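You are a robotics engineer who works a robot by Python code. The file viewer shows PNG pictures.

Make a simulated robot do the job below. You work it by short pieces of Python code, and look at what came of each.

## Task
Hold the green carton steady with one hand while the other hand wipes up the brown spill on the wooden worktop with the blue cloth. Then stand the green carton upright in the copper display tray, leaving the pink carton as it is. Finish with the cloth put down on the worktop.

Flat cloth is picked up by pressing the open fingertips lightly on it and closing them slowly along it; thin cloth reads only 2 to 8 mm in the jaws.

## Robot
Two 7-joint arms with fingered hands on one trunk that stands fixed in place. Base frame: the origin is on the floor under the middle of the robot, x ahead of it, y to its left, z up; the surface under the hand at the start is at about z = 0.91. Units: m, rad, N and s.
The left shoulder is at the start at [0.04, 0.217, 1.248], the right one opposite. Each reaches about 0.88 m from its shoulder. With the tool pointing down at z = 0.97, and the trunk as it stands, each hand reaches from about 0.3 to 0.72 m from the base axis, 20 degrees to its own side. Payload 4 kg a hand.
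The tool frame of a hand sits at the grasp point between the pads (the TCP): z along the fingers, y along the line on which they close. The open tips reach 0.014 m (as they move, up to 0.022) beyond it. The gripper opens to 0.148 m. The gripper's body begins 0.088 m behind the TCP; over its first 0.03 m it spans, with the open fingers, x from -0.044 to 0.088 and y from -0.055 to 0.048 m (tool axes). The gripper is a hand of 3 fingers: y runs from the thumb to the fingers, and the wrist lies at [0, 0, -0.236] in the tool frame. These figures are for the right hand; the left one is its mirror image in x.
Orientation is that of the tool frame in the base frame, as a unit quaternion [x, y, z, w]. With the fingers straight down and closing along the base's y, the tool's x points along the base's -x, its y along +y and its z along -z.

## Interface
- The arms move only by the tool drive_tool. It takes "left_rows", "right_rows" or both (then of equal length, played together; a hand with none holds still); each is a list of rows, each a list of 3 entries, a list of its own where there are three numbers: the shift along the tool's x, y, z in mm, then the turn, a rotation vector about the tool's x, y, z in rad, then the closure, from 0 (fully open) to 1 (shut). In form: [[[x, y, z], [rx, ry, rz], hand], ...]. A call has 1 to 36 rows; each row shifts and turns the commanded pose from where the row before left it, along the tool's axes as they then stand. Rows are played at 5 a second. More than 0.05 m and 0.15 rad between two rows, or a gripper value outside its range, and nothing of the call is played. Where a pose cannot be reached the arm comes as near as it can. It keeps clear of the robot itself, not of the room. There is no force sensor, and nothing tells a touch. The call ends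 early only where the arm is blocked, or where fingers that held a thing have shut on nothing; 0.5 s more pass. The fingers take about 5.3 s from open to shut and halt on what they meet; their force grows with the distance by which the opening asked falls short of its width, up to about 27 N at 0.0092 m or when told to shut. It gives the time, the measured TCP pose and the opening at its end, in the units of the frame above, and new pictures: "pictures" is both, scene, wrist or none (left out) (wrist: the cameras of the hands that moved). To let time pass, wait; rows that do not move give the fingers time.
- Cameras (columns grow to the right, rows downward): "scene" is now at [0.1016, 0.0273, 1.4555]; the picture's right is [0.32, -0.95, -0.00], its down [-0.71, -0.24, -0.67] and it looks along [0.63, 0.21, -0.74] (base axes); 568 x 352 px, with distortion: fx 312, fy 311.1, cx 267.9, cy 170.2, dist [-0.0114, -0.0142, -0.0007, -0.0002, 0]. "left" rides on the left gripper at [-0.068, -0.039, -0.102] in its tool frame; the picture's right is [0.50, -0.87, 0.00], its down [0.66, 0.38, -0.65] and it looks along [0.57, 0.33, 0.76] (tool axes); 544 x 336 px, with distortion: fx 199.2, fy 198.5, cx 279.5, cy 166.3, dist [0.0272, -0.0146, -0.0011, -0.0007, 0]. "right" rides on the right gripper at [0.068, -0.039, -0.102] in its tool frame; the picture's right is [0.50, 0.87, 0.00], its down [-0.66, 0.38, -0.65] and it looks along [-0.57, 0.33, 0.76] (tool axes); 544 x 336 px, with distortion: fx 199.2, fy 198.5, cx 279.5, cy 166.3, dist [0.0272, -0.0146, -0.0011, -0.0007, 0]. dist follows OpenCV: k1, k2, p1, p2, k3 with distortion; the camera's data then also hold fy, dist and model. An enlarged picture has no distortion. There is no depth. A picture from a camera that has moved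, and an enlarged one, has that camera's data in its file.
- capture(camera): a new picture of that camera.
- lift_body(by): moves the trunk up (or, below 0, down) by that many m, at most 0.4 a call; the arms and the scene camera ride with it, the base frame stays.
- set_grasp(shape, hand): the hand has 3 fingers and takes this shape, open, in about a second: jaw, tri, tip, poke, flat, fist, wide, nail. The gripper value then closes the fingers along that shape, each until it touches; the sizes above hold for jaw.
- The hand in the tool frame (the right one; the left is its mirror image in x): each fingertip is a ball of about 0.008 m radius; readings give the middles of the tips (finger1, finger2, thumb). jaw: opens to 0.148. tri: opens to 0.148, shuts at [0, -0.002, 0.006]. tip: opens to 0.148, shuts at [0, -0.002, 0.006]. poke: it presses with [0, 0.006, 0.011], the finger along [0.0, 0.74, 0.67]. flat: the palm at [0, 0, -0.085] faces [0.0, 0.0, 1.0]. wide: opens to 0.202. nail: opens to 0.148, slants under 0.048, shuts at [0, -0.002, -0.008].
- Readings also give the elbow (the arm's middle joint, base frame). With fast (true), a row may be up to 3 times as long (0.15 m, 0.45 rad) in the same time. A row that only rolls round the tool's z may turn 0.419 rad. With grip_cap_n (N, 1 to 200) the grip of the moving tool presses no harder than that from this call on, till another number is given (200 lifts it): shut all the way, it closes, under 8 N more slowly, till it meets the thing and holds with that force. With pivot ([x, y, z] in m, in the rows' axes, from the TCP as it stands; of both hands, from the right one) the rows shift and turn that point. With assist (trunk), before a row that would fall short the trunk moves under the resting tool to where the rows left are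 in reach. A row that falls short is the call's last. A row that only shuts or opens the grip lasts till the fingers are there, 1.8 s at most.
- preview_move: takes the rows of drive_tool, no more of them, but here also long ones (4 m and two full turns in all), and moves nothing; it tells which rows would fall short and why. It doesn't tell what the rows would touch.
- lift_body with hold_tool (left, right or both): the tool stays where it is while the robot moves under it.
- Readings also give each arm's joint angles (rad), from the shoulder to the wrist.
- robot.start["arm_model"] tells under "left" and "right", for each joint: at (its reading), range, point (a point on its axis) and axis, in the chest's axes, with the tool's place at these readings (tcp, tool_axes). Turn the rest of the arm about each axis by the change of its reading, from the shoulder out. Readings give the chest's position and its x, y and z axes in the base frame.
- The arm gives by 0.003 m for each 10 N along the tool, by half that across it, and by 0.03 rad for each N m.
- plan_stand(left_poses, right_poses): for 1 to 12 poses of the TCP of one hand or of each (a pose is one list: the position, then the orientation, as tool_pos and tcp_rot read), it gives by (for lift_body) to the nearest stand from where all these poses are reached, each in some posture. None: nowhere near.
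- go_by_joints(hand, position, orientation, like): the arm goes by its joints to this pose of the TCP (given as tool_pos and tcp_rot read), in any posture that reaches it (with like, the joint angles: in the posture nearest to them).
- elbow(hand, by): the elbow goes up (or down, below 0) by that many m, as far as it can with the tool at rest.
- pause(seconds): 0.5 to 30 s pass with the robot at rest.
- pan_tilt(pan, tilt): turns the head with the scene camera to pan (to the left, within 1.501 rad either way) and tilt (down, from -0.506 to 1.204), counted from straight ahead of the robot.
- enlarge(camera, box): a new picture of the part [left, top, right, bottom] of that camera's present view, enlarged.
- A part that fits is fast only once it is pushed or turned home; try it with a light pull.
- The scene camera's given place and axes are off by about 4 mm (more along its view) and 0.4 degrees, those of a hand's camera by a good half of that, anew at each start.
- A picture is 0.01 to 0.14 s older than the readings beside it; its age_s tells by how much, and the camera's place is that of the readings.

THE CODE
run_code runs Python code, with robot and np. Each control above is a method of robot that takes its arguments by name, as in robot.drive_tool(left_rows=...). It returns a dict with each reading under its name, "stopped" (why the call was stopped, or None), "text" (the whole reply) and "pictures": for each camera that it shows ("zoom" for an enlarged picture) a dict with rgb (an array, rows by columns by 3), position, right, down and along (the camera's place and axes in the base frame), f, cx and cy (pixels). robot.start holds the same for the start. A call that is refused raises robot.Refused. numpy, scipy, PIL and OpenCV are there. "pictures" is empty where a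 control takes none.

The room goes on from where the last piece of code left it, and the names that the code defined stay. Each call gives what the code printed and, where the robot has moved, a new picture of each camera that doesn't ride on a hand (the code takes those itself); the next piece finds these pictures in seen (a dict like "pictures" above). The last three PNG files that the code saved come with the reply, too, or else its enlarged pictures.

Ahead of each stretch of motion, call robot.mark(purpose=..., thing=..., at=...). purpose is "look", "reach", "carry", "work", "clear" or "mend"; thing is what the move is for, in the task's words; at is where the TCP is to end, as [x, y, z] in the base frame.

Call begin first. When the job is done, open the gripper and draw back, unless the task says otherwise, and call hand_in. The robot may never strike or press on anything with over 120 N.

Request:
begin()

```text
The code runs in /workdir/runs/start0.
time_s: 0.0
left_tool_pos: [0.3644, 0.3531, 1.1389]
left_tcp_rot: [0.0, 1.0, 0.0, 0.0]
left_finger_gap: 0.1478
left_shape: jaw
left_fingertips: [[-0.0712, 0.0403, 0.0058], [0.0709, 0.0417, 0.0058], [0.0004, -0.082, 0.0064]]
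left_joint angles: [-0.283, 2.274, 0.271, 2.138, -1.405, 1.374, -1.309]
left_elbow: [0.1356, 0.4899, 1.4711]
right_tool_pos: [0.512, -0.0407, 1.135]
right_tcp_rot: [0.0, 1.0, 0.0, -0.001]
right_finger_gap: 0.1479
right_shape: jaw
right_fingertips: [[0.0717, 0.0408, 0.0065], [-0.0713, 0.0411, 0.0061], [0.0006, -0.0818, 0.0066]]
right_joint angles: [1.888, 0.29, -1.66, 1.506, -1.901, 1.941, 2.145]
right_elbow: [0.3796, -0.2934, 1.3583]
trunk travel left (down, up): [-0.418, 0.088]
chest position: [0.0058, 0.0008, 1.2475]
chest axes: [[1.0, 0.0, -0.0041], [0.0, 1.0, -0.0013], [0.0041, 0.0013, 1.0]]
head pan, tilt: [0.325, 0.836]
at 0 s; pictures: scene
```

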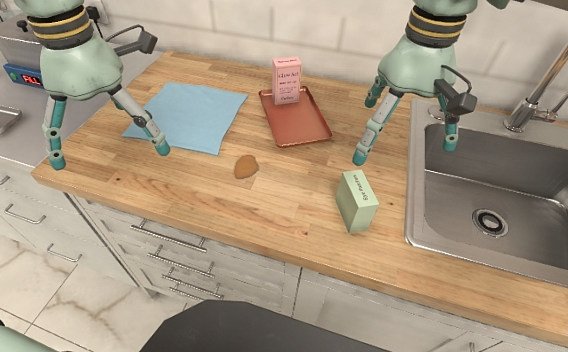

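```python
from PIL import Image
print(robot.start.keys())
s=robot.start['pictures']['scene']
print({k:v for k,v in s.items() if k!='rgb'})
print(robot.start['arm_model'])
Image.fromarray(s['rgb']).resize((1704,1056),Image.LANCZOS).save('s0.png')
L=robot.capture(camera='left');R=robot.capture(camera='right')
print(L['text'])
L0=L['pictures']['left'];R0=R['pictures']['right'];S0=s
Image.fromarray(L0['rgb']).resize((1088,672),Image.LANCZOS).save('l0.png')
Image.fromarray(R0['rgb']).resize((1088,672),Image.LANCZOS).save('r0.png')
```

```text
dict_keys(['stopped', 'text', 'time_s', 'left_tool_pos', 'left_tcp_rot', 'left_finger_gap', 'left_shape', 'left_fingertips', 'left_joint angles', 'left_elbow', 'right_tool_pos', 'right_tcp_rot', 'right_finger_gap', 'right_shape', 'right_fingertips', 'right_joint angles', 'right_elbow', 'trunk travel left (down, up)', 'chest position', 'chest axes', 'head pan, tilt', 'pictures', 'arm_model'])
{'position': array([0.1016, 0.0273, 1.4555]), 'right': array([ 3.183e-01, -9.480e-01, -1.000e-04]), 'down': array([-0.7059, -0.237 , -0.6675]), 'along': array([ 0.6328,  0.2125, -0.7446]), 'f': 312.0, 'cx': 267.9, 'cy': 170.2, 'fy': 311.1, 'dist': array([-0.0114, -0.0142, -0.0007, -0.0002,  0.    ]), 'model': 'radial', 'age_s': 0.102}
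{'left': {'at': [-0.28205, 2.27486, 0.27018, 2.13768, -1.40534, 1.3727, -1.30935], 'range': [[-1.15192, 2.96706], [-0.40143, 2.56563], [-2.56563, 2.56563], [0.03491, 2.51327], [-2.86234, 2.86234], [-2.86234, 2.86234], [-3.00197, 3.00197]], 'point': [[0.0349, 0.1448, 0.0012], [0.0349, 0.2149, 0.0013], [0.0544, 0.2984, 0.0696], [0.1293, 0.4878, 0.2269], [0.2149, 0.4551, 0.2066], [0.3534, 0.3503, 0.1324], [0.3538, 0.3504, 0.0774]], 'axis': [[0.0, -1.0, -0.0013], [0.9616, 0.0004, -0.2743], [-0.1776, -0.7614, -0.6235], [0.0552, 0.6248, -0.7788], [-0.7335, 0.5546, 0.393], [0.2197, 0.8358, 0.5031], [-0.0075, -0.0015, 1.0]], 'slides': [False, False, False, False, False, False, False], 'tcp': [0.3552, 0.3507, -0.1033], 'tool_axes': [[-1.0, -0.0004, -0.0076], [-0.0005, 1.0, 0.0015], [0.0075, 0.0015, -1.0]]}, 'right': {'at': [1.88845, 0.2906, -1.66068, 1.50587, -1.90084, 1.9415, 2.14449], 'range': [[-1.15192, 2.96706], [-0.40143, 2.56563], [-2.56563, 2.56563], [0.03491, 2.51327], [-2.86234, 2.86234], [-2.86234, 2.86234], [-3.00197, 3.00197]], 'point': [[0.0349, -0.148, 0.0008], [0.0349, -0.2182, 0.0007], [0.1345, -0.2496, 0.0338], [0.3759, -0.2943, 0.1114], [0.4343, -0.2218, 0.1228], [0.5018, -0.0454, 0.1277], [0.5022, -0.0453, 0.0727]], 'axis': [[0.0, -1.0, -0.0013], [0.3162, 0.0012, -0.9487], [0.9089, -0.2869, 0.3026], [-0.2906, 0.0847, 0.9531], [0.3574, 0.9336, 0.026], [-0.4668, 0.7284, -0.5015], [0.0065, 0.0023, -1.0]], 'slides': [False, False, False, False, False, False, False], 'tcp': [0.5034, -0.0449, -0.108], 'tool_axes': [[-1.0, 0.0, -0.0065], [0.0, 1.0, 0.0023], [0.0065, 0.0023, -1.0]]}}
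taken
at 0 s; pictures: s0.png, l0.png, r0.png
```

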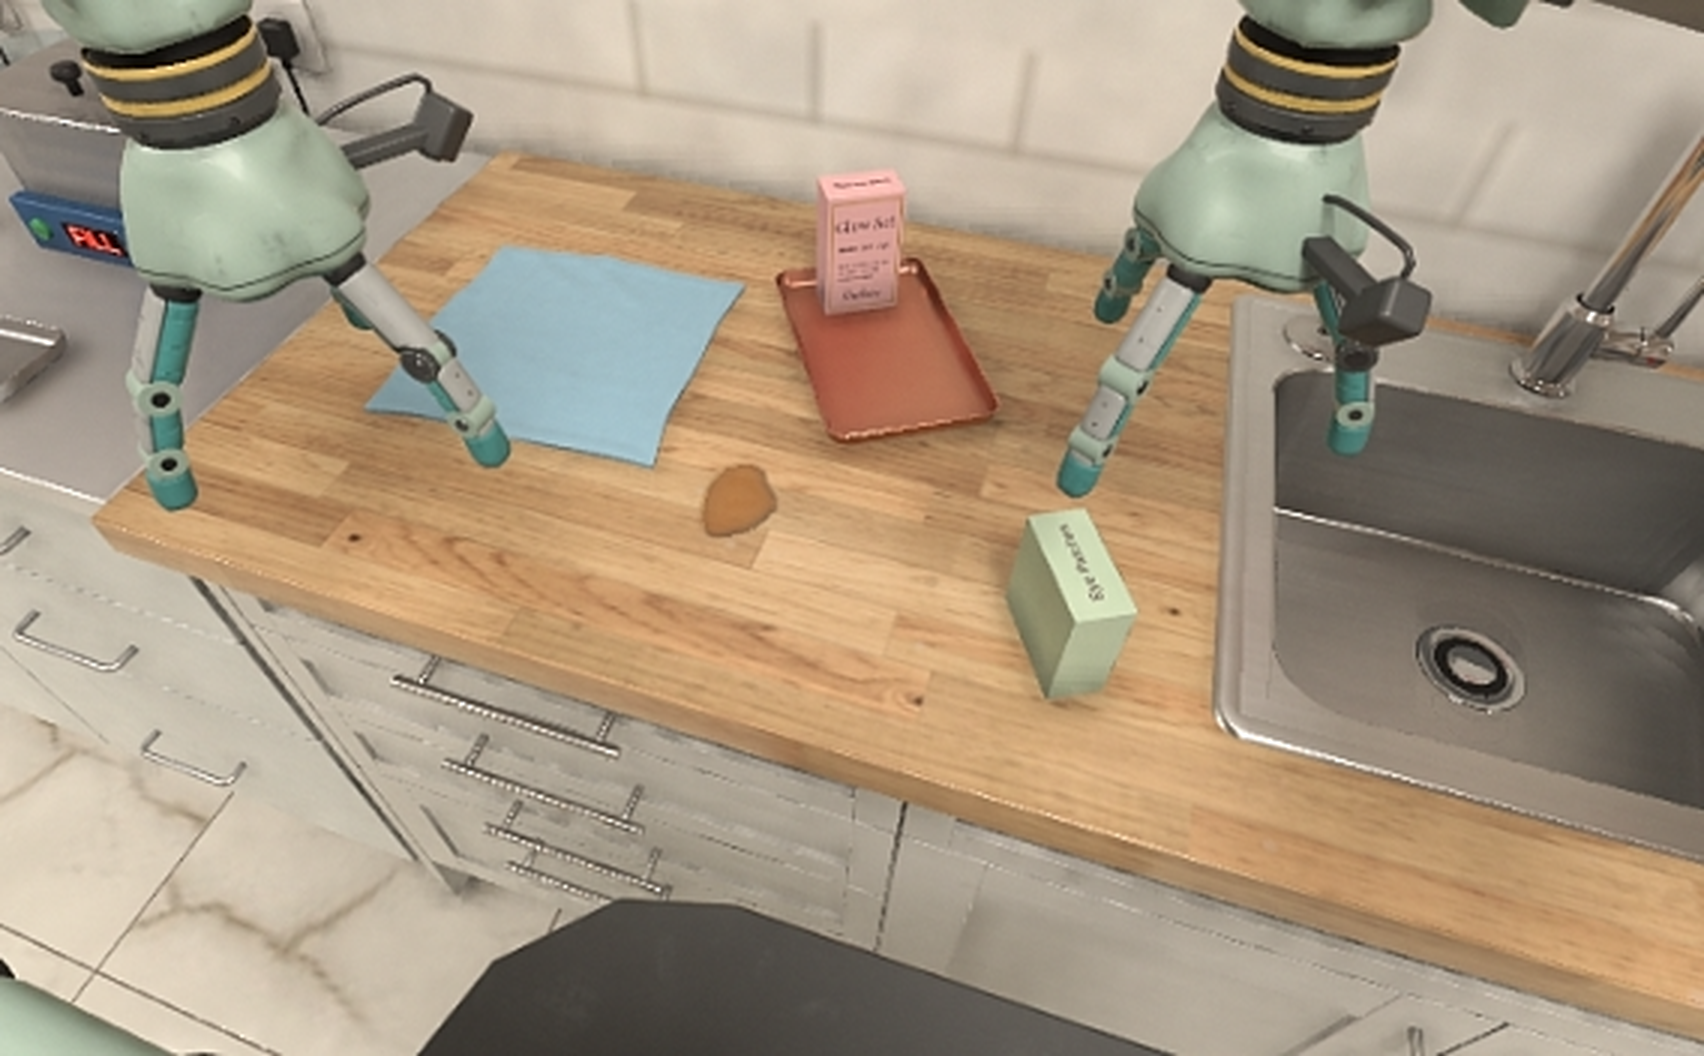

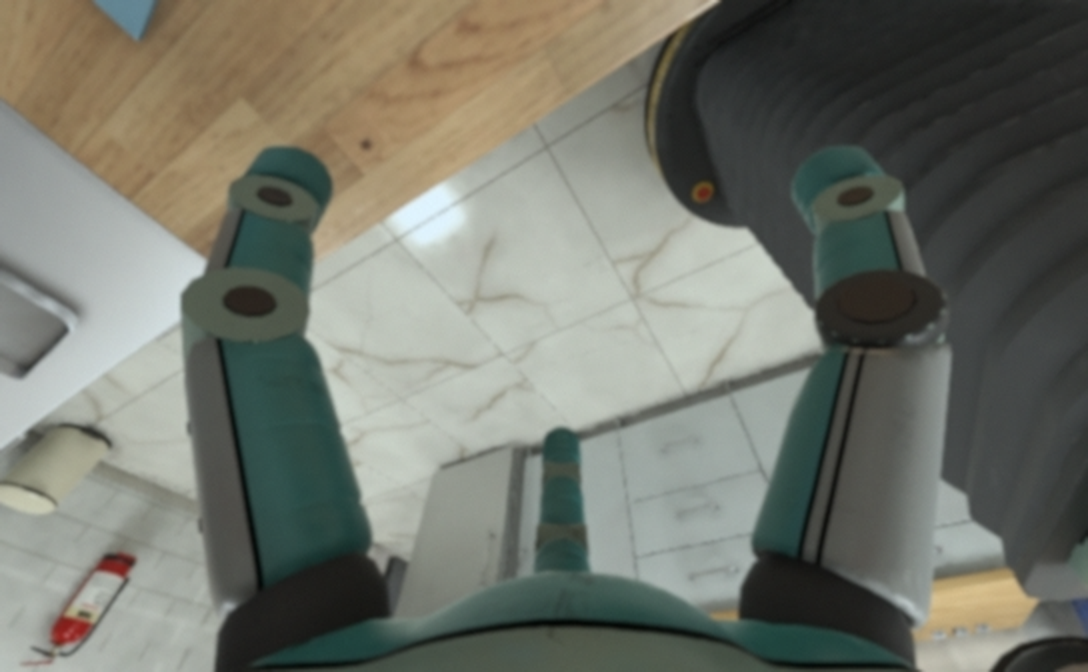

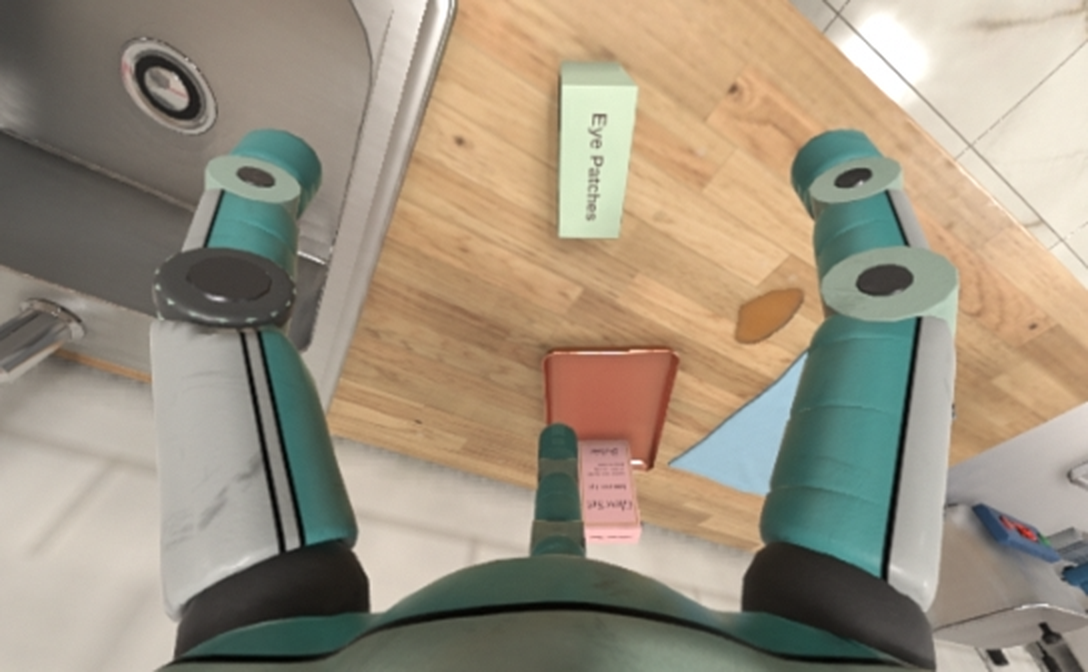

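```python
import cv2
from scipy.spatial.transform import Rotation as Rot, Slerp
def ray(p,u,v):
    K=np.array([[p['f'],0,p['cx']],[0,p.get('fy',p['f']),p['cy']],[0,0,1.]])
    d=p.get('dist',None)
    xy=cv2.undistortPoints(np.array([[[u,v]]],float),K,np.array(d) if d is not None else np.zeros(5))[0,0]
    r=xy[0]*np.array(p['right'])+xy[1]*np.array(p['down'])+np.array(p['along'])
    return np.array(p['position']),r/np.linalg.norm(r)
def onz(p,u,v,z):
    o,r=ray(p,u,v);return o+r*(z-o[2])/r[2]
def tri(*obs):
    A=np.zeros((3,3));b=np.zeros(3);rs=[]
    for p,u,v in obs:
        o,r=ray(p,u,v);M=np.eye(3)-np.outer(r,r);A+=M;b+=M@o;rs.append((o,M))
    x=np.linalg.solve(A,b)
    return x,[round(float(np.linalg.norm(M@(x-o))),4) for o,M in rs]
def proj(p,X):
    X=np.atleast_2d(X)-np.array(p['position'])
    c=np.stack([X@np.array(p['right']),X@np.array(p['down']),X@np.array(p['along'])],1)
    K=np.array([[p['f'],0,p['cx']],[0,p.get('fy',p['f']),p['cy']],[0,0,1.]])
    d=p.get('dist',None)
    return cv2.projectPoints(c,np.zeros(3),np.zeros(3),K,np.array(d) if d is not None else np.zeros(5))[0][:,0]
def zoom(cam,box,name):
    z=robot.enlarge(camera=cam,box=box)['pictures']['zoom']
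    Image.fromarray(z['rgb']).save(name);print(name,z['rgb'].shape,z['f'],z['cx'],z['cy']);return z
np.set_printoptions(precision=4,suppress=True)
Z1=zoom('scene',[315,160,400,245],'z1.png')
Z2=zoom('right',[250,20,350,130],'z2.png')
Z3=zoom('scene',[245,50,345,155],'z3.png')
```

```text
z1.png (351, 568, 3) 1278.6 -84.4 41.9
z2.png (333, 544, 3) 609.9 209.3 443.8
z3.png (351, 568, 3) 1037.7 193.5 401.6
at 0 s; pictures: z1.png, z2.png, z3.png
```

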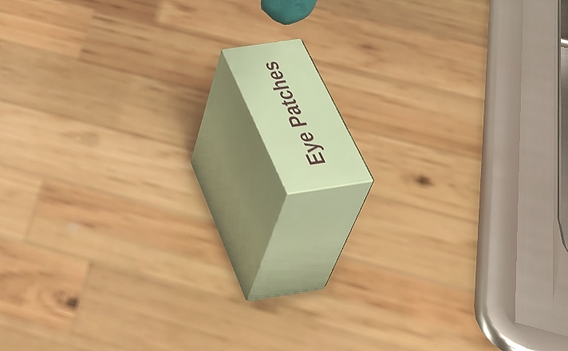

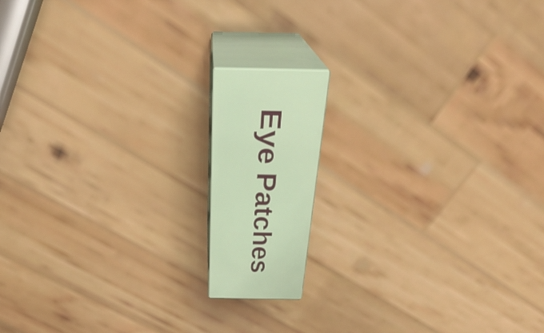

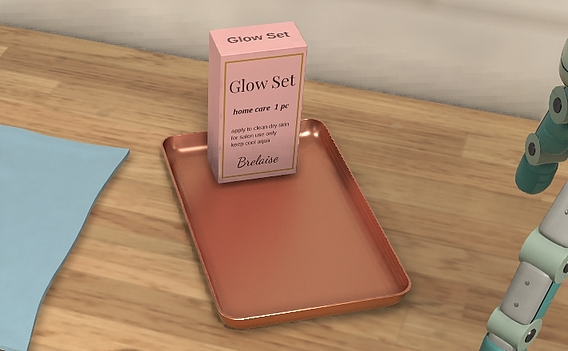

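```python
G={}
for n,a,b in [('A',(222,49),(302,298)),('B',(302,39),(209,297)),('C',(374,181),(213,68)),('D',(286,194),(329,69)),('Cb',(326,287),(212,32)),('Db',(246,300),(298,33)),('knot',(422,180),(58,152)),('knot2',(72,302),(472,74))]:
    G[n],e=tri((Z1,*a),(Z2,*b));print(n,G[n],e)
for a,b in ['AB','BC','CD','DA']: print(a,b,np.linalg.norm(G[a]-G[b]),np.degrees(np.arctan2(*(G[a]-G[b])[[1,0]])))
Z4=zoom('right',[255,160,355,280],'z4.png')
Z5=zoom('scene',[115,70,275,190],'z5.png')
Z6=zoom('right',[325,130,425,255],'z6.png')
```

```text
A [0.5337 0.0167 0.9958] [0.0011, 0.0011]
B [ 0.5536 -0.0188  0.995 ] [0.0008, 0.0008]
C [ 0.4782 -0.0601  0.9955] [0.0013, 0.0013]
D [ 0.4588 -0.0248  0.9949] [0.0018, 0.0018]
Cb [ 0.4783 -0.0601  0.9066] [0.0012, 0.0012]
Db [ 0.4596 -0.0249  0.9041] [0.002, 0.002]
knot [ 0.5631 -0.1021  0.9025] [0.0018, 0.0018]
knot2 [0.4316 0.0562 0.9036] [0.0017, 0.0017]
A B 0.040679407771901474 119.32042526497398
B C 0.08601707280185893 28.70245094643467
C D 0.040273558473152116 -61.2883857052992
D A 0.08558902649519882 -151.0295809751802
z4.png (333, 544, 3) 553.3 201.3 17.4
z5.png (351, 568, 3) 906.1 496.7 292.9
z6.png (333, 544, 3) 530.0 19.7 96.7
at 0 s; pictures: z4.png, z5.png, z6.png
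```

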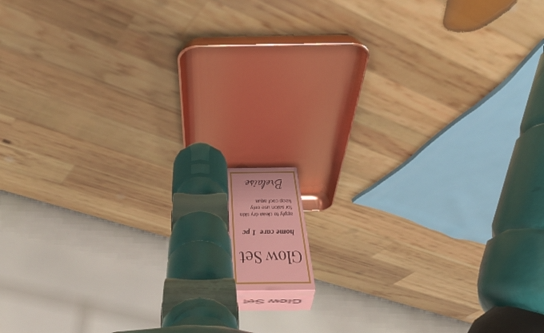

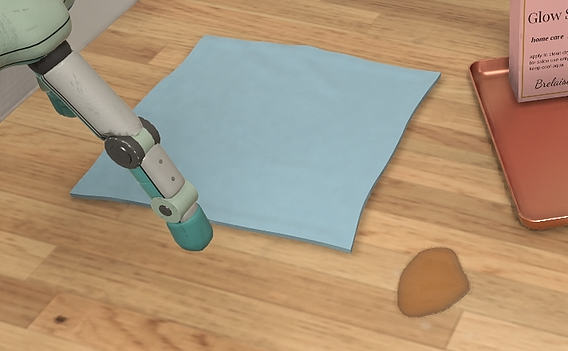

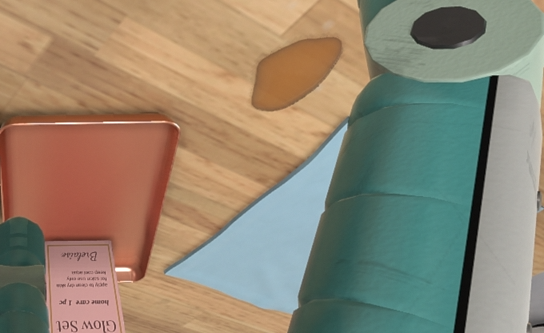

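```python
print('knot3',tri((Z5,60,319),(L0,366/2-.25,145/2-.25)))
print('cloth nl',tri((Z5,70,193),(L0,139/2-.25,40/2-.25)))
print('cloth fr',tri((Z5,441,72),(Z6,165,273)))
print('pink top fl',tri((Z3,222,54),(Z4,315,289)))
print('pink bot fl',tri((Z3,219,183),(Z4,298,167)))
print('pink bot fr',tri((Z3,297,174),(Z4,229,168)))
print('spill', tri((Z5,405,313),(Z6,339,41)))
for zt in (0.905,0.91):
    print(zt)
    for n,uv in [('nl',(70,193)),('nr',(352,249)),('fr',(441,72)),('fl',(204,36))]: print(' cloth',n,onz(Z5,*uv,zt+.002))
    for uv in [(405,313),(397,295),(403,270),(420,252),(450,247),(463,268),(469,288),(450,306),(425,316)]: print(' spill',onz(Z5,*uv,zt))
    for uv in [(222,324),(415,291),(322,116),(160,136)]: print(' tray',onz(Z3,*uv,zt+.014))
    for uv in [(177,44),(371,41),(330,210)]: print(' trayR',onz(Z4,*uv,zt+.014))
    for uv in [(93/3,520/3),(1000/3,785/3),(500/3,155/3),(1215/3,720/3),(1230/3,300/3)]: print(' edge',onz(S0,*uv,zt))
for uv in [(209,31),(295,22),(307,45),(222,54)]: print('pinktop',onz(Z3,*uv,1.025))
```

```text
knot3 (array([0.4247, 0.4896, 0.9188]), [0.0028, 0.0028])
cloth nl (array([0.5401, 0.5589, 0.9308]), [0.0032, 0.0032])
cloth fr (array([0.8347, 0.334 , 0.9126]), [0.0002, 0.0002])
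pink top fl (array([0.8143, 0.2431, 1.0327]), [0.0001, 0.0001])
pink bot fl (array([0.8109, 0.2422, 0.9134]), [0.0005, 0.0005])
pink bot fr (array([0.8451, 0.1815, 0.9142]), [0.0012, 0.0012])
spill (array([0.5246, 0.2463, 0.9046]), [0.0013, 0.0013])
0.905
 cloth nl [0.56   0.5873 0.907 ]
 cloth nr [0.5761 0.3164 0.907 ]
 cloth fr [0.8419 0.337  0.907 ]
 cloth fl [0.8228 0.606  0.907 ]
 spill [0.5256 0.2471 0.905 ]
 spill [0.5414 0.2606 0.905 ]
 spill [0.5689 0.2667 0.905 ]
 spill [0.593  0.2611 0.905 ]
 spill [0.6067 0.239  0.905 ]
 spill [0.587 0.22  0.905]
 spill [0.5673 0.2077 0.905 ]
 spill [0.544  0.2156 0.905 ]
 spill [0.5278 0.2308 0.905 ]
 tray [0.6378 0.185  0.919 ]
 tray [0.7198 0.0555 0.919 ]
 tray [0.9304 0.1807 0.919 ]
 tray [0.8527 0.3113 0.919 ]
 trayR [0.717  0.0529 0.919 ]
 trayR [0.6374 0.1844 0.919 ]
 trayR [0.8532 0.3156 0.919 ]
 edge [0.3806 0.7143 0.905 ]
 edge [ 0.3891 -0.0058  0.905 ]
 edge [0.9999 0.715  0.905 ]
 edge [ 0.4793 -0.1322  0.905 ]
 edge [ 0.9716 -0.1279  0.905 ]
0.91
 cloth nl [0.5558 0.5822 0.912 ]
 cloth nr [0.5718 0.3137 0.912 ]
 cloth fr [0.8351 0.3342 0.912 ]
 cloth fl [0.8162 0.6008 0.912 ]
 spill [0.5218 0.2451 0.91  ]
 spill [0.5374 0.2585 0.91  ]
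 spill [0.5646 0.2646 0.91  ]
 spill [0.5885 0.259  0.91  ]
 spill [0.6021 0.2371 0.91  ]
 spill [0.5826 0.2183 0.91  ]
 spill [0.5631 0.206  0.91  ]
 spill [0.54   0.2138 0.91  ]
 spill [0.5239 0.2289 0.91  ]
 tray [0.6328 0.1835 0.924 ]
 tray [0.714  0.0552 0.924 ]
 tray [0.9227 0.1792 0.924 ]
 tray [0.8457 0.3087 0.924 ]
 trayR [0.7127 0.0508 0.924 ]
 trayR [0.6344 0.1802 0.924 ]
 trayR [0.8468 0.3094 0.924 ]
 edge [0.378  0.7081 0.91  ]
 edge [ 0.3865 -0.0055  0.91  ]
 edge [0.9918 0.7087 0.91  ]
 edge [ 0.4758 -0.1307  0.91  ]
 edge [ 0.9637 -0.1265  0.91  ]
pinktop [0.8582 0.268  1.025 ]
pinktop [0.8949 0.2049 1.025 ]
pinktop [0.8621 0.1863 1.025 ]
pinktop [0.8271 0.247  1.025 ]
at 0 s; pictures: none, as the robot has not moved
```

```python
RD=Rot.from_quat([0,1,0,0])
def ori(yaw,tilt=0):  # degrees; tilt leans the fingers toward heading 'yaw'
    return Rot.from_euler('z',yaw,degrees=True)*Rot.from_euler('y',-tilt,degrees=True)*RD
cmd={h:[np.array(robot.start[h+'_tool_pos']),Rot.from_quat(robot.start[h+'_tcp_rot']),0.0] for h in('left','right')}
def ease(n):
    t=np.arange(1,n+1)/n; return (1-np.cos(np.pi*t))/2
def bez(P,s):
    P=[np.array(p,float) for p in P]
    while len(P)>1: P=[a*(1-s)+b*s for a,b in zip(P[:-1],P[1:])]
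    return P[0]
def seg(a,p,R,c,n,via=(),clin=True):
    sl=Slerp([0,1],Rot.concatenate([a[1],R]));out=[]
    for i,s in enumerate(ease(n)):
        out.append([bez([a[0],*via,p],s),sl(min(s,1.)),a[2]+(c-a[2])*((i+1)/n if clin else 1)])
    return out
def rows(a,path):
    out=[];p,R=a[0],a[1]
    for q,Q,c in path:
        out.append([(R.inv().apply(q-p)*1000).tolist(),(R.inv()*Q).as_rotvec().tolist(),float(np.clip(c,0,1))]);p,R=q,Q
    return out
def drive(left=None,right=None,**kw):
    global last
    a={}
    n=max(len(x) for x in(left,right) if x)
    for h,pa in(('left',left),('right',right)):
        if pa:
            pa=list(pa)+[pa[-1]]*(n-len(pa));a[h+'_rows']=rows(cmd[h],pa)
    r=robot.drive_tool(**a,**kw);last=r
    for h,pa in(('left',left),('right',right)):
        if pa: cmd[h]=[np.array(pa[-1][0]),pa[-1][1],pa[-1][2]]
    rep(r);return r
def rep(r):
    print('t',r['time_s'],'stopped',r['stopped'],'chest',r.get('chest position'))
    for h in('left','right'):
        p=np.array(r[h+'_tool_pos']);R=Rot.from_quat(r[h+'_tcp_rot'])
        print(h,p,'err mm',np.round((p-cmd[h][0])*1000,1),'rot',np.round((R*cmd[h][1].inv()).as_rotvec(),3),'gap',r[h+'_finger_gap'],'tips',r[h+'_fingertips'],'q',r[h+'_joint angles'],'elbow',r[h+'_elbow'])
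def tipsw(r,h): return np.array(r[h+'_tool_pos'])+Rot.from_quat(r[h+'_tcp_rot']).apply(r[h+'_fingertips'])
ZT=0.908
gc=np.mean([G[k] for k in 'ABCD'],0);gy=28.8;TILT=48
u=np.array([np.cos(np.radians(gy)),np.sin(np.radians(gy)),0]);nn=np.array([-u[1],u[0],0])
RG=ori(gy,TILT);print(RG.as_matrix())
Pc=np.array([gc[0],gc[1],ZT+0.053])-0.005*u
PG=Pc-RG.apply([0,-0.0095,0.014]);print(gc,PG)
Rpre=PG+np.array([0,0,0.07])-0.04*u
tu=np.array([np.cos(np.radians(30.8)),np.sin(np.radians(30.8)),0])
tc=np.array([0.675,0.118,0])+0.078*tu
PT=PG+np.array([tc[0]-gc[0],tc[1]-gc[1],0.003]);print(PT)
pa=[[Rpre,RG,.35],[PG,RG,.35],[PG+[0,0,.06],RG,.35],[PT+[0,0,.05],RG,.35],[PT,RG,.35]]
print(robot.preview_move(right_rows=rows(cmd['right'],pa))['text'])
pl=[[np.array([.62,.405,.97]),ori(-30),.3],[np.array([.62,.405,.92]),ori(-30),.3],[np.array([.54,.39,1.1]),ori(10),.3],[np.array([.55,.29,.925]),ori(30),.3],[np.array([.52,.19,.925]),ori(30),.3],[np.array([.6,.21,.925]),ori(30),.3]]
print(robot.preview_move(left_rows=rows(cmd['left'],pl))['text'])
```

```text
[[-0.5864 -0.4818  0.6512]
 [-0.3224  0.8763  0.358 ]
 [-0.7431  0.     -0.6691]]
[ 0.5061 -0.0217  0.9953] [ 0.488  -0.0208  0.9704]
[0.7239 0.1588 0.9734]
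right hand would fall short: row 1, 2, 3, 4 (row 1: joint 5 at its end (1 is at the shoulder); short by 0.011 m and 0.105 rad; another posture of the arm reaches the last pose; with assist the robot looks for a place from which the rows are in reach)
right fingertips at the last pose, as now bent (base frame): [[0.666, 0.172, 0.917], [0.749, 0.217, 1.023], [0.767, 0.087, 0.97]]
left hand would fall short: row 1, 2, 3, 4, 5, 6 (row 1: joint 1, 2 at its end (1 is at the shoulder); short by 0.035 m and 0.052 rad; another posture of the arm reaches the last pose; with assist the robot looks for a place from which the rows are in reach)
left fingertips at the last pose, as now bent (base frame): [[0.64, 0.281, 0.921], [0.517, 0.209, 0.921], [0.64, 0.138, 0.921]]
at 0 s; pictures: scene
```

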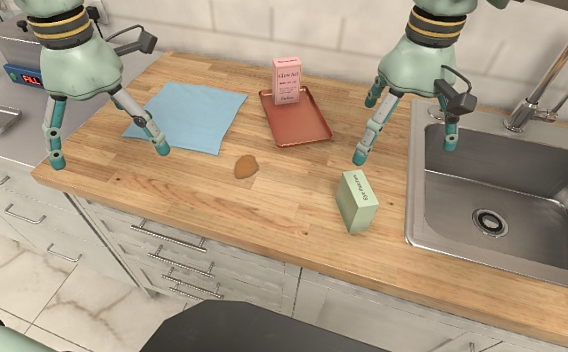

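```python
from scipy.optimize import least_squares
AM=robot.start['arm_model']
CP=np.array(robot.start['chest position']);CA=np.array(robot.start['chest axes']).T
def rodr(a,t):
    K=np.array([[0,-a[2],a[1]],[a[2],0,-a[0]],[-a[1],a[0],0]]);return np.eye(3)+np.sin(t)*K+(1-np.cos(t))*K@K
MD={h:dict(at=np.array(m['at']),pt=np.array(m['point']),ax=np.array(m['axis'])/np.linalg.norm(m['axis'],axis=1)[:,None],tcp=np.array(m['tcp']),T=Rot.from_matrix(np.array(m['tool_axes']).T).as_matrix(),lo=np.array(m['range'])[:,0],hi=np.array(m['range'])[:,1]) for h,m in AM.items()}
def fk(h,q,dz=0):
    m=MD[h];R=np.eye(3);t=np.zeros(3);pts=[];axs=[]
    for i in range(7):
        pts.append(R@m['pt'][i]+t);axs.append(R@m['ax'][i])
        Ri=rodr(m['ax'][i],q[i]-m['at'][i]);ti=m['pt'][i]-Ri@m['pt'][i]
        t=R@ti+t;R=R@Ri
    o=CP+[0,0,dz]
    return o+CA@(R@m['tcp']+t),CA@R@m['T'],o+np.array(pts)@CA.T,np.array(axs)@CA.T
def ik(h,p,R,q0,w=0.01,dz=0,mar=0.05):
    m=MD[h];Rm=R.as_matrix()
    def f(q):
        a,b,_,_=fk(h,q,dz);return np.r_[a-p,0.3*Rot.from_matrix(b@Rm.T).as_rotvec(),w*(q-q0)]
    def J(q):
        a,b,P,A=fk(h,q,dz);return np.vstack([np.cross(A,a-P).T,0.3*A.T,w*np.eye(7)])
    s=least_squares(f,np.clip(q0,m['lo']+mar+1e-3,m['hi']-mar-1e-3),J,bounds=(m['lo']+mar,m['hi']-mar),max_nfev=60)
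    return s.x,np.linalg.norm(s.fun[:6])
Q0={h:np.array(robot.start[h+'_joint angles']) for h in MD}
for h in MD: print(fk(h,Q0[h])[0],robot.start[h+'_tool_pos'],fk(h,Q0[h])[2][3])
for h,pp in(('right',pa),('left',pl)):
    q=Q0[h].copy();a=cmd[h];print(h,q)
    for b in pp:
        for s in seg(a,*b,12): q,e=ik(h,s[0],s[1],q,w=0.003)
        a=b;print(b[0],q,round(e,4),fk(h,q)[2][3])
rng=np.random.default_rng(0)
for h,b in(('right',pa[1]),('left',pl[1])):
    sol=[]
    for k in range(60):
        q,e=ik(h,b[0],b[1],rng.uniform(MD[h]['lo'],MD[h]['hi']),w=0.0005)
        if e<1e-3: sol.append((np.abs(q-Q0[h]).max(),q))
    sol.sort(key=lambda x:x[0]);print(h)
    for d,q in sol[:25]: print(round(d,2),np.round(q,2),fk(h,q)[2][3])
```

```text
[0.3602 0.3511 1.142 ] [0.3644, 0.3531, 1.1389] [0.1362 0.4891 1.4729]
[ 0.5087 -0.0438  1.1374] [0.512, -0.0407, 1.135] [ 0.3822 -0.2931  1.3576]
right [ 1.888  0.29  -1.66   1.506 -1.901  1.941  2.145]
[ 0.4529 -0.0401  1.0404] [ 1.8408  0.5418 -1.9927  2.4086 -2.8123  1.3234  2.8506] 0.0302 [ 0.3593 -0.3822  1.3237]
[ 0.488  -0.0208  0.9704] [ 1.6771  0.4821 -2.0136  2.1679 -2.8123  1.1681  2.793 ] 0.0466 [ 0.3764 -0.3627  1.2712]
[ 0.488  -0.0208  1.0304] [ 1.8267  0.4698 -2.0335  2.2711 -2.8123  1.2315  2.8831] 0.0244 [ 0.371  -0.3587  1.3209]
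[0.7239 0.1588 1.0234] [ 1.6081 -0.1538 -1.9677  0.8806 -2.1048  0.7104  2.2752] 0.0 [ 0.3976 -0.134   1.25  ]
[0.7239 0.1588 0.9734] [ 1.5104 -0.179  -1.9887  0.8064 -2.1557  0.6441  2.3096] 0.0 [ 0.3939 -0.1253  1.2148]
left [-0.283  2.274  0.271  2.138 -1.405  1.374 -1.309]
[0.62  0.405 0.97 ] [-1.1019  2.5156  0.4101  1.2406 -1.0952  1.051  -2.2314] 0.046 [0.3234 0.42   1.3607]
[0.62  0.405 0.92 ] [-1.1019  2.5156  0.3162  1.3445 -1.0252  0.8509 -2.1524] 0.0695 [0.3225 0.4221 1.3591]
[0.54 0.39 1.1 ] [-0.8264  2.4991  0.4006  1.3861 -1.1931  1.3553 -1.5613] 0.0 [0.2797 0.4252 1.4309]
[0.55  0.29  0.925] [-1.1019  2.5156  0.5088  1.6515 -1.3766  0.882  -0.6274] 0.0424 [0.3242 0.4178 1.3626]
[0.52  0.19  0.925] [-1.1019  2.5156  0.6565  1.8776 -1.5904  0.9031 -0.2821] 0.0701 [0.3251 0.4148 1.3657]
[0.6   0.21  0.925] [-1.1019  2.5156  0.639   1.6964 -1.4581  0.8874 -0.4983] 0.102 [0.325  0.4152 1.3653]
right
3.24 [ 1.73  0.37 -2.26  2.27  0.66 -1.3   0.73] [ 0.3877 -0.3293  1.2862]
3.45 [ 1.34  0.54 -1.76  2.27  0.82 -1.51  0.3 ] [ 0.3585 -0.3808  1.167 ]
3.53 [ 1.18  0.56 -1.57  2.27  0.86 -1.59  0.18] [ 0.3426 -0.3845  1.1247]
3.67 [ 0.92  0.52 -1.25  2.27  0.92 -1.73 -0.03] [ 0.3103 -0.3739  1.0556]
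3.93 [ 0.52  0.28 -0.74  2.27  0.95 -1.99 -0.43] [ 0.2385 -0.2984  0.9506]
3.95 [ 0.5   0.25 -0.7   2.27  0.94 -2.01 -0.46] [ 0.2323 -0.2891  0.9443]
4.09 [ 0.32 -0.03 -0.41  2.27  0.89 -2.15 -0.8 ] [ 0.1819 -0.1927  0.911 ]
4.11 [ 0.29 -0.11 -0.35  2.27  0.86 -2.17 -0.89] [ 0.1716 -0.1673  0.9097]
4.12 [ 0.27 -0.17 -0.3   2.27  0.84 -2.18 -0.96] [ 0.1643 -0.1472  0.9105]
4.13 [ 0.24 -0.28 -0.22  2.27  0.79 -2.19 -1.1 ] [ 0.1526 -0.1108  0.916 ]
4.26 [ 0.23 -0.35 -0.16  2.27  2.35  2.19  0.41] [ 0.1462 -0.0871  0.9224]
4.31 [ 0.25 -0.25 -0.24  2.27  2.4   2.19  0.54] [ 0.1551 -0.1191  0.9143]
4.5 [ 0.36  0.05 -0.49  2.27  2.6   2.11  1.  ] [ 0.1957 -0.2233  0.9163]
4.71 [ 0.57  0.33 -0.81  2.27  2.81  1.96  1.5 ] [ 0.2496 -0.3142  0.9632]
4.71 [ 0.57  0.33 -0.81  2.27  2.81  1.96  1.5 ] [ 0.2496 -0.3142  0.9632]
left
1.64 [ 1.26  0.63 -1.14  0.8  -2.54  1.91 -2.59] [0.3408 0.4092 1.1659]
1.74 [ 1.38  0.66 -1.47  0.8  -2.21  1.75 -2.49] [0.3431 0.4148 1.1917]
1.76 [ 1.38  0.66 -1.49  0.8  -2.19  1.74 -2.48] [0.3433 0.4149 1.1933]
2.06 [ 1.49  0.65 -1.79  0.8  -1.9   1.59 -2.42] [0.3476 0.4136 1.2172]
2.32 [ 1.58  0.63 -2.04  0.8  -1.65  1.47 -2.4 ] [0.3524 0.408  1.2361]
2.34 [ 1.58  0.62 -2.07  0.8  -1.63  1.46 -2.4 ] [0.353  0.4072 1.2379]
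2.49 [ 1.63  0.6  -2.21  0.8  -1.48  1.4  -2.4 ] [0.3564 0.4018 1.2483]
2.67 [ 1.68  0.56 -2.4   0.8  -1.29  1.32 -2.42] [0.3613 0.3928 1.2605]
2.67 [ 1.67  0.08  2.38  0.8  -1.91 -1.3   0.75] [0.4035 0.2652 1.2636]
2.7 [ 1.66  0.06  2.32  0.8  -1.84 -1.33  0.74] [0.4042 0.2609 1.2594]
2.74 [ 1.63  0.04  2.24  0.8  -1.73 -1.37  0.73] [0.405  0.2553 1.2529]
2.79 [ 1.7   0.53 -2.52  0.8  -1.16  1.28 -2.44] [0.3646 0.386  1.2674]
2.79 [ 1.7   0.53 -2.52  0.8  -1.16  1.28 -2.44] [0.3646 0.386  1.2675]
2.8 [ 1.6   0.02  2.13  0.8  -1.59 -1.42  0.72] [0.4056 0.2489 1.2437]
3.1 [ 1.43 -0.03  1.62  0.8  -0.98 -1.72  0.8 ] [0.4029 0.2337 1.1955]
3.19 [ 1.38 -0.03  1.47  0.8  -0.8  -1.82  0.85] [0.4004 0.234  1.1809]
3.26 [ 1.34 -0.03  1.36  0.8  -0.66 -1.89  0.9 ] [0.398  0.2358 1.1697]
3.3 [ 1.31 -0.02  1.29  0.8  -0.57 -1.93  0.93] [0.3964 0.2376 1.1631]
3.33 [ 1.32  0.65 -1.31  0.8   1.93 -1.82  1.76] [0.3417 0.4131 1.1798]
3.54 [ 1.18  0.05  0.88  0.8  -0.04 -2.17  1.16] [0.3847 0.2566 1.129 ]
3.58 [ 1.48  0.65 -1.77  0.8   2.18 -1.6   1.66] [0.3472 0.4139 1.2157]
3.6 [ 1.15  0.08  0.77  0.8   0.12 -2.23  1.24] [0.3808 0.2647 1.1211]
3.61 [ 1.5   0.65 -1.82  0.8   2.2  -1.58  1.65] [0.348  0.4132 1.2192]
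3.64 [ 1.08  0.47 -0.41  0.8   1.42 -2.26  1.8 ] [0.3453 0.3713 1.1169]
3.64 [ 1.13  0.1   0.69  0.8   0.22 -2.26  1.29] [0.3782 0.2705 1.1166]
at 0 s; pictures: none, as the robot has not moved
```

```python
def plan_r(tilt,d=0.075,roll=0):
    R=ori(gy,tilt)*Rot.from_euler('z',roll,degrees=True)
    P=Pc-R.apply([0,-0.0095,0.014]);t=np.array([0.675,0.118,0])+d*tu
    T=P+np.array([t[0]-gc[0],t[1]-gc[1],0.003])
    return [[P+np.array([0,0,0.07])-0.03*u,R,.35],[P,R,.35],[P+[0,0,.06]+.05*u,R,.35],[T+[0,0,.04],R,.35],[T,R,.35],[T+[0,0,.1]-.08*u,R,.35]]
for t in (20,25,30,33,36,40,44):
    pp=plan_r(t)
    print(t,robot.preview_move(right_rows=rows(cmd['right'],pp))['text'].split('\n')[0])
    q=Q0['right'].copy();a=cmd['right']
    for b in pp:
        for s in seg(a,*b,10): q,e=ik('right',s[0],s[1],q,w=0.003)
        a=b;print('   ',b[0],np.round(q,2),round(e,4),fk('right',q)[2][3])
```

```text
20 right hand would fall short: row 4, 5, 6 (row 4: joint 2 at its end (1 is at the shoulder); short by 0.055 m and 0.0 rad; another posture of the arm reaches the last pose; with assist the robot looks for a place from which the rows are in reach)
    [ 0.4666 -0.0326  1.0442] [ 1.71  0.45 -1.68  2.08 -2.28  1.58  2.28] 0.0 [ 0.38   -0.3492  1.291 ]
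    [ 0.4929 -0.0181  0.9742] [ 1.57  0.39 -1.75  1.95 -2.39  1.48  2.28] 0.0 [ 0.3893 -0.3304  1.2424]
    [0.5367 0.006  1.0342] [ 1.67  0.32 -1.68  1.75 -2.22  1.51  2.11] 0.0 [ 0.3959 -0.3023  1.2795]
    [0.7263 0.16   1.0172] [ 1.54 -0.35 -1.57  0.33 -2.03  1.31  1.4 ] 0.047 [ 0.3731 -0.0634  1.2385]
    [0.7263 0.16   0.9772] [ 1.47 -0.35 -1.57  0.33 -2.05  1.25  1.43] 0.0488 [ 0.3717 -0.0634  1.2163]
    [0.6562 0.1215 1.0772] [ 1.67 -0.19 -1.59  0.72 -2.08  1.55  1.54] 0.0 [ 0.3919 -0.1182  1.2824]
25 right hand would fall short: row 4, 5, 6 (row 4: joint 2 at its end (1 is at the shoulder); short by 0.035 m and 0.0 rad; another posture of the arm reaches the last pose; with assist the robot looks for a place from which the rows are in reach)
    [ 0.4656 -0.0331  1.0437] [ 1.69  0.48 -1.69  2.16 -2.39  1.56  2.36] 0.0 [ 0.3767 -0.3591  1.2855]
    [ 0.4919 -0.0187  0.9737] [ 1.55  0.43 -1.76  2.03 -2.51  1.46  2.36] 0.0 [ 0.3855 -0.3411  1.236 ]
    [0.5357 0.0054 1.0337] [ 1.65  0.35 -1.68  1.84 -2.32  1.47  2.2 ] 0.0 [ 0.393  -0.3152  1.2734]
    [0.7253 0.1595 1.0167] [ 1.53 -0.35 -1.57  0.34 -2.03  1.24  1.44] 0.0313 [ 0.373  -0.0634  1.2346]
    [0.7253 0.1595 0.9767] [ 1.46 -0.35 -1.57  0.33 -2.06  1.17  1.47] 0.0334 [ 0.3713 -0.0634  1.212 ]
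    [0.6552 0.1209 1.0767] [ 1.67 -0.1  -1.61  0.93 -2.11  1.44  1.72] 0.0 [ 0.3994 -0.1498  1.2815]
30 right hand would fall short: row 4, 5 (row 4: joint 2 at its end (1 is at the shoulder); short by 0.015 m and 0.0 rad; another posture of the arm reaches the last pose; with assist the robot looks for a place from which the rows are in reach)
    [ 0.4647 -0.0336  1.0431] [ 1.67  0.5  -1.7   2.23 -2.51  1.54  2.44] 0.0 [ 0.3735 -0.3677  1.2792]
    [ 0.491  -0.0192  0.9731] [ 1.53  0.45 -1.77  2.09 -2.64  1.44  2.45] 0.0 [ 0.3816 -0.3506  1.2284]
    [0.5348 0.0049 1.0331] [ 1.63  0.38 -1.69  1.92 -2.43  1.44  2.3 ] 0.0 [ 0.3901 -0.3266  1.2666]
    [0.7243 0.1589 1.0161] [ 1.52 -0.35 -1.57  0.34 -2.04  1.16  1.48] 0.016 [ 0.3728 -0.0634  1.2301]
    [0.7243 0.1589 0.9761] [ 1.45 -0.35 -1.57  0.34 -2.06  1.09  1.51] 0.0185 [ 0.3707 -0.0634  1.207 ]
    [0.6542 0.1204 1.0761] [ 1.66 -0.04 -1.63  1.09 -2.17  1.35  1.88] 0.0 [ 0.4032 -0.1735  1.2799]
33 right hand would fall short: row 4, 5 (row 4: joint 2 at its end (1 is at the shoulder); short by 0.005 m and 0.0 rad; another posture of the arm reaches the last pose; with assist the robot looks for a place from which the rows are in reach)
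    [ 0.4641 -0.0339  1.0427] [ 1.66  0.52 -1.71  2.28 -2.59  1.54  2.49] 0.0 [ 0.3718 -0.3723  1.2748]
    [ 0.4904 -0.0195  0.9727] [ 1.52  0.47 -1.78  2.13 -2.72  1.44  2.49] 0.0 [ 0.3792 -0.3557  1.2233]
    [0.5342 0.0046 1.0327] [ 1.62  0.4  -1.7   1.96 -2.51  1.42  2.35] 0.0 [ 0.3883 -0.3328  1.2622]
    [0.7238 0.1586 1.0157] [ 1.51 -0.35 -1.56  0.35 -2.05  1.11  1.51] 0.007 [ 0.3726 -0.0634  1.2268]
    [0.7238 0.1586 0.9757] [ 1.44 -0.35 -1.57  0.34 -2.07  1.04  1.54] 0.0099 [ 0.3703 -0.0634  1.2036]
    [0.6537 0.1201 1.0757] [ 1.66 -0.01 -1.64  1.17 -2.21  1.29  1.97] 0.0 [ 0.4045 -0.1854  1.2787]
36 every row is in reach
    [ 0.4636 -0.0342  1.0423] [ 1.65  0.53 -1.73  2.31 -2.67  1.54  2.53] 0.0 [ 0.3702 -0.3765  1.27  ]
    [ 0.4899 -0.0198  0.9723] [ 1.5   0.48 -1.8   2.16 -2.81  1.44  2.53] 0.0 [ 0.3768 -0.3604  1.2177]
    [0.5337 0.0043 1.0323] [ 1.61  0.42 -1.71  2.01 -2.58  1.41  2.41] 0.0 [ 0.3865 -0.3385  1.2574]
    [0.7233 0.1584 1.0153] [ 1.48 -0.32 -1.52  0.42 -2.14  1.08  1.58] 0.0001 [ 0.3765 -0.073   1.221 ]
    [0.7233 0.1584 0.9753] [ 1.42 -0.35 -1.56  0.34 -2.09  0.99  1.57] 0.0015 [ 0.3697 -0.0634  1.1995]
    [0.6531 0.1198 1.0753] [ 1.65  0.02 -1.65  1.24 -2.27  1.26  2.06] 0.0 [ 0.4056 -0.1961  1.2749]
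40 every row is in reach
    [ 0.4629 -0.0346  1.0417] [ 1.63  0.54 -1.75  2.36 -2.79  1.55  2.58] 0.0 [ 0.3681 -0.3814  1.2629]
    [ 0.4892 -0.0201  0.9717] [ 1.75  0.4  -2.13  2.18 -2.81  1.18  2.92] 0.0104 [ 0.3846 -0.335   1.2955]
    [0.533  0.0039 1.0317] [ 1.87  0.35 -2.07  2.06 -2.59  1.08  2.84] 0.0 [ 0.3817 -0.3185  1.3367]
    [0.7226 0.158  1.0147] [ 1.57 -0.24 -1.89  0.65 -1.88  0.87  1.88] 0.0 [ 0.3893 -0.1044  1.24  ]
    [0.7226 0.158  0.9747] [ 1.49 -0.26 -1.9   0.58 -1.89  0.81  1.87] 0.0 [ 0.3846 -0.0959  1.2123]
    [0.6525 0.1194 1.0747] [ 1.81  0.02 -1.94  1.32 -2.1   0.95  2.35] 0.0 [ 0.3987 -0.1958  1.3241]
44 right hand would fall short: row 2 (row 2: joint 5, 7 at its end (1 is at the shoulder); short by 0.078 m and 0.017 rad; another posture of the arm reaches the last pose; with assist the robot looks for a place from which the rows are in reach)
    [ 0.4623 -0.0349  1.0411] [ 1.87  0.49 -2.05  2.38 -2.81  1.3   2.91] 0.0099 [ 0.3653 -0.3644  1.334 ]
    [ 0.4886 -0.0205  0.9711] [ 1.73  0.43 -2.08  2.17 -2.81  1.17  2.87] 0.0287 [ 0.3817 -0.346   1.2872]
    [0.5324 0.0036 1.0311] [ 1.84  0.37 -2.07  2.1  -2.75  1.13  2.91] 0.0 [ 0.3824 -0.3248  1.3263]
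    [0.7219 0.1576 1.0141] [ 1.58 -0.18 -1.93  0.79 -2.    0.78  2.09] 0.0 [ 0.3949 -0.1235  1.2428]
    [0.7219 0.1576 0.9741] [ 1.51 -0.2  -1.94  0.73 -2.03  0.72  2.1 ] 0.0 [ 0.3914 -0.1161  1.215 ]
    [0.6518 0.1191 1.0741] [ 1.8   0.04 -1.96  1.4  -2.24  0.92  2.49] 0.0 [ 0.3995 -0.205   1.3219]
at 0 s; pictures: scene
```

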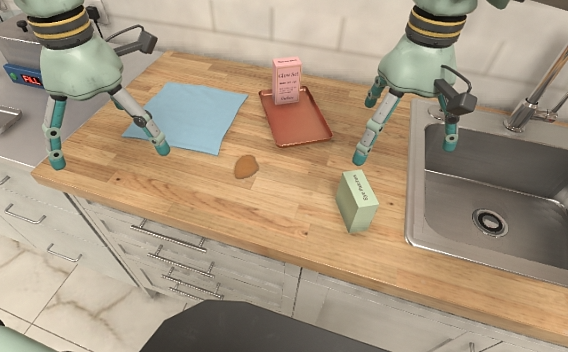

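```python
Lg=np.array([.62,.405]);Lpre=np.array([.61,.40,1.0])
for seed in ([1.38,.66,-1.47,.8,-2.21,1.75,-2.49],[1.49,.65,-1.79,.8,-1.9,1.59,-2.42],[1.58,.63,-2.04,.8,-1.65,1.47,-2.4]):
    ql,e=ik('left',Lpre,ori(-30),np.array(seed),w=.002);print(ql,e)
    for s in np.linspace(0,1,9):
        p,R,P,_=fk('left',Q0['left']*(1-s)+ql*s);print('  ',p,R[:,2],P[3])
    q=ql;a=[Lpre,ori(-30),0]
    for b in pl[1:]:
        for s in seg(a,*b,8): q,e=ik('left',s[0],s[1],q,w=0.003)
        a=b;print('   >',b[0],np.round(q,2),round(e,4),fk('left',q)[2][3])
Pc=np.array([gc[0],gc[1],ZT+0.055])-0.002*u
pp=plan_r(37,0.068)
full=[];a=cmd['right']
for b,n in zip(pp,(10,5,4,8,3,5)):
    full+=seg(a,*b,n);a=b
print(robot.preview_move(right_rows=rows(cmd['right'],full))['text'])
```

```text
[ 1.525   0.7284 -1.5155  0.9678 -2.2297  1.9126 -2.4727] 8.068293538867902e-06
   [0.3602 0.3511 1.142 ] [ 0.0016 -0.0007 -1.    ] [0.1362 0.4891 1.4729]
   [0.3735 0.4376 1.1464] [ 0.1243 -0.0634 -0.9902] [0.0809 0.5337 1.4259]
   [0.375  0.5033 1.1179] [ 0.1946 -0.1358 -0.9714] [0.0516 0.5644 1.3606]
   [0.3833 0.5356 1.0645] [ 0.2146 -0.2193 -0.9518] [0.0534 0.5796 1.2899]
   [0.4083 0.5324 1.0051] [ 0.1882 -0.2974 -0.936 ] [0.0855 0.5788 1.2277]
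   [0.4493 0.5025 0.9585] [ 0.1251 -0.3401 -0.932 ] [0.1413 0.5625 1.1861]
   [0.5003 0.4611 0.9377] [ 0.0483 -0.3151 -0.9479] [0.2097 0.532  1.1731]
   [0.5552 0.4236 0.9498] [-0.0052 -0.2011 -0.9796] [0.2778 0.4891 1.191 ]
   [0.61 0.4  1.  ] [-0. -0. -1.] [0.333  0.4364 1.2367]
   > [0.62  0.405 0.92 ] [ 1.38  0.66 -1.47  0.8  -2.21  1.75 -2.49] 0.0 [0.3431 0.4148 1.1919]
   > [0.54 0.39 1.1 ] [ 1.68  0.92 -1.45  1.39 -2.34  2.23 -1.71] 0.0 [0.2847 0.4875 1.2776]
   > [0.55  0.29  0.925] [ 1.23  0.74 -1.28  1.46 -2.46  1.95 -1.01] 0.0 [0.3154 0.4417 1.1603]
   > [0.52  0.19  0.925] [ 1.21  0.61 -1.29  1.63 -2.54  2.03 -0.76] 0.0 [0.339  0.4023 1.146 ]
   > [0.6   0.21  0.925] [ 1.28  0.49 -1.3   1.2  -2.49  1.95 -1.01] 0.0 [0.3654 0.3616 1.1613]
[ 1.6582  0.7181 -1.8317  0.9677 -1.9325  1.7336 -2.3967] 8.7178957854721e-06
   [0.3602 0.3511 1.142 ] [ 0.0016 -0.0007 -1.    ] [0.1362 0.4891 1.4729]
   [0.3689 0.4365 1.1412] [ 0.1144 -0.0929 -0.9891] [0.0779 0.5346 1.4251]
   [0.3683 0.4964 1.1055] [ 0.1822 -0.1964 -0.9634] [0.048  0.5654 1.3577]
   [0.3775 0.5191 1.0462] [ 0.2    -0.3048 -0.9312] [0.0519 0.5801 1.2857]
   [0.4046 0.5055 0.9844] [ 0.1668 -0.3954 -0.9032] [0.0879 0.5783 1.2246]
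   [0.4465 0.4689 0.9391] [ 0.0936 -0.4346 -0.8957] [0.1478 0.5608 1.1875]
   [0.4969 0.4289 0.9217] [ 0.0116 -0.3893 -0.921 ] [0.2183 0.5294 1.1823]
   [0.5522 0.4031 0.9391] [-0.0326 -0.2417 -0.9698] [0.2849 0.4862 1.2103]
   [0.61 0.4  1.  ] [-0. -0. -1.] [0.3344 0.4341 1.2664]
   > [0.62  0.405 0.92 ] [ 1.49  0.65 -1.79  0.8  -1.9   1.59 -2.43] 0.0 [0.3475 0.4136 1.217 ]
   > [0.54 0.39 1.1 ] [ 1.88  0.91 -1.8   1.39 -2.04  1.98 -1.59] 0.0 [0.2784 0.4861 1.3166]
   > [0.55  0.29  0.925] [ 1.46  0.76 -1.67  1.46 -2.14  1.66 -0.84] 0.0 [0.3239 0.4455 1.2131]
   > [0.52  0.19  0.925] [ 1.44  0.63 -1.65  1.63 -2.21  1.71 -0.55] 0.0 [0.3502 0.4072 1.2054]
   > [0.6   0.21  0.925] [ 1.46  0.5  -1.66  1.2  -2.12  1.68 -0.85] 0.0 [0.3727 0.3654 1.208 ]
[ 1.7595  0.6864 -2.0868  0.9677 -1.6923  1.5955 -2.3666] 9.462751414949428e-06
   [0.3602 0.3511 1.142 ] [ 0.0016 -0.0007 -1.    ] [0.1362 0.4891 1.4729]
   [0.365  0.4352 1.1363] [ 0.1061 -0.1199 -0.9871] [0.0756 0.5357 1.4235]
   [0.363  0.4895 1.0941] [ 0.1723 -0.2506 -0.9526] [0.0457 0.5668 1.3534]
   [0.3732 0.5029 1.0298] [ 0.1874 -0.3791 -0.9062] [0.0522 0.5807 1.2794]
   [0.4017 0.4797 0.9663] [ 0.1462 -0.4781 -0.8661] [0.0925 0.5773 1.219 ]
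   [0.4435 0.4375 0.9222] [ 0.0622 -0.512  -0.8568] [0.1564 0.5578 1.186 ]
   [0.4928 0.3996 0.9072] [-0.0248 -0.4486 -0.8934] [0.2288 0.5243 1.188 ]
   [0.5486 0.3851 0.9288] [-0.0592 -0.2734 -0.9601] [0.2937 0.4797 1.225 ]
   [0.61 0.4  1.  ] [-0. -0. -1.] [0.3373 0.4269 1.29  ]
   > [0.62  0.405 0.92 ] [ 1.58  0.63 -2.04  0.8  -1.65  1.47 -2.4 ] 0.0 [0.3524 0.4079 1.2361]
   > [0.54 0.39 1.1 ] [ 2.05  0.87 -2.1   1.39 -1.8   1.78 -1.53] 0.0 [0.2752 0.4775 1.3522]
   > [0.55  0.29  0.925] [ 1.64  0.72 -1.99  1.46 -1.88  1.43 -0.75] 0.0 [0.3327 0.4369 1.2569]
   > [0.52  0.19  0.925] [ 1.63  0.59 -1.96  1.63 -1.95  1.44 -0.44] 0.0 [0.359  0.3971 1.2566]
   > [0.6   0.21  0.925] [ 1.6   0.47 -1.95  1.2  -1.84  1.47 -0.77] 0.0 [0.3787 0.3574 1.2463]
every row is in reach
right fingertips at the last pose, as now bent (base frame): [[0.583, 0.126, 1.03], [0.683, 0.18, 1.116], [0.692, 0.045, 1.073]]
at 0 s; pictures: scene
```

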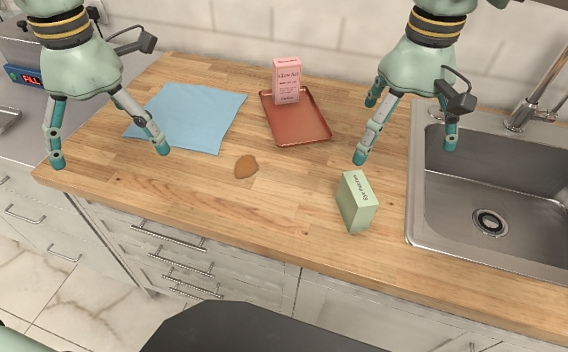

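```python
RG=ori(gy,37);PG=pp[1][0];print(PG)
robot.mark(purpose='reach',thing='green carton',at=PG.tolist())
Rpre=PG+np.array([0,0,0.075])-0.025*u+0.003*nn
r=drive(right=seg(cmd['right'],Rpre,RG,0.30,10),pictures='both')
R1=r['pictures']['right']
print(tipsw(r,'right'))
def show(p,name,pts=None,k=2):
    im=cv2.resize(p['rgb'],None,fx=k,fy=k,interpolation=cv2.INTER_CUBIC)
    if pts is not None:
        for x,y in proj(p,np.array(pts,float)): cv2.drawMarker(im,(int(round((x+.5)*k-.5)),int(round((y+.5)*k-.5))),(255,0,0),cv2.MARKER_CROSS,10,1)
    Image.fromarray(im).save(name)
show(R1,'r1.png',list(G.values())+list(tipsw(r,'right')))
Z7=zoom('right',[190,80,370,260],'z7.png')
```

```text
[ 0.4924 -0.0184  0.9742]
t 3.3 stopped None chest [0.0053, 0.0004, 1.2475]
left [0.3646 0.3535 1.1388] err mm [ 0.2  0.4 -0.1] rot [0. 0. 0.] gap 0.1478 tips [[-0.0712, 0.0403, 0.0058], [0.0709, 0.0417, 0.0058], [0.0004, -0.082, 0.0064]] q [-0.284, 2.274, 0.269, 2.133, -1.405, 1.374, -1.314] elbow [0.1381, 0.4894, 1.4695]
right [ 0.4682 -0.0306  1.0489] err mm [-0.8 -2.8 -0.3] rot [-0.001 -0.001 -0.002] gap 0.1002 tips [[0.051, 0.0301, 0.006], [-0.0508, 0.0294, 0.0069], [-0.0004, -0.0599, 0.006]] q [1.674, 0.527, -1.728, 2.325, -2.681, 1.539, 2.55] elbow [0.3716, -0.3748, 1.278]
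[[ 0.4212 -0.022   1.0134]
 [ 0.4933  0.0167  1.0739]
 [ 0.5004 -0.0813  1.0444]]
z7.png (333, 544, 3) 368.7 270.8 159.3
at 3 s; pictures: scene, r1.png, z7.png
```

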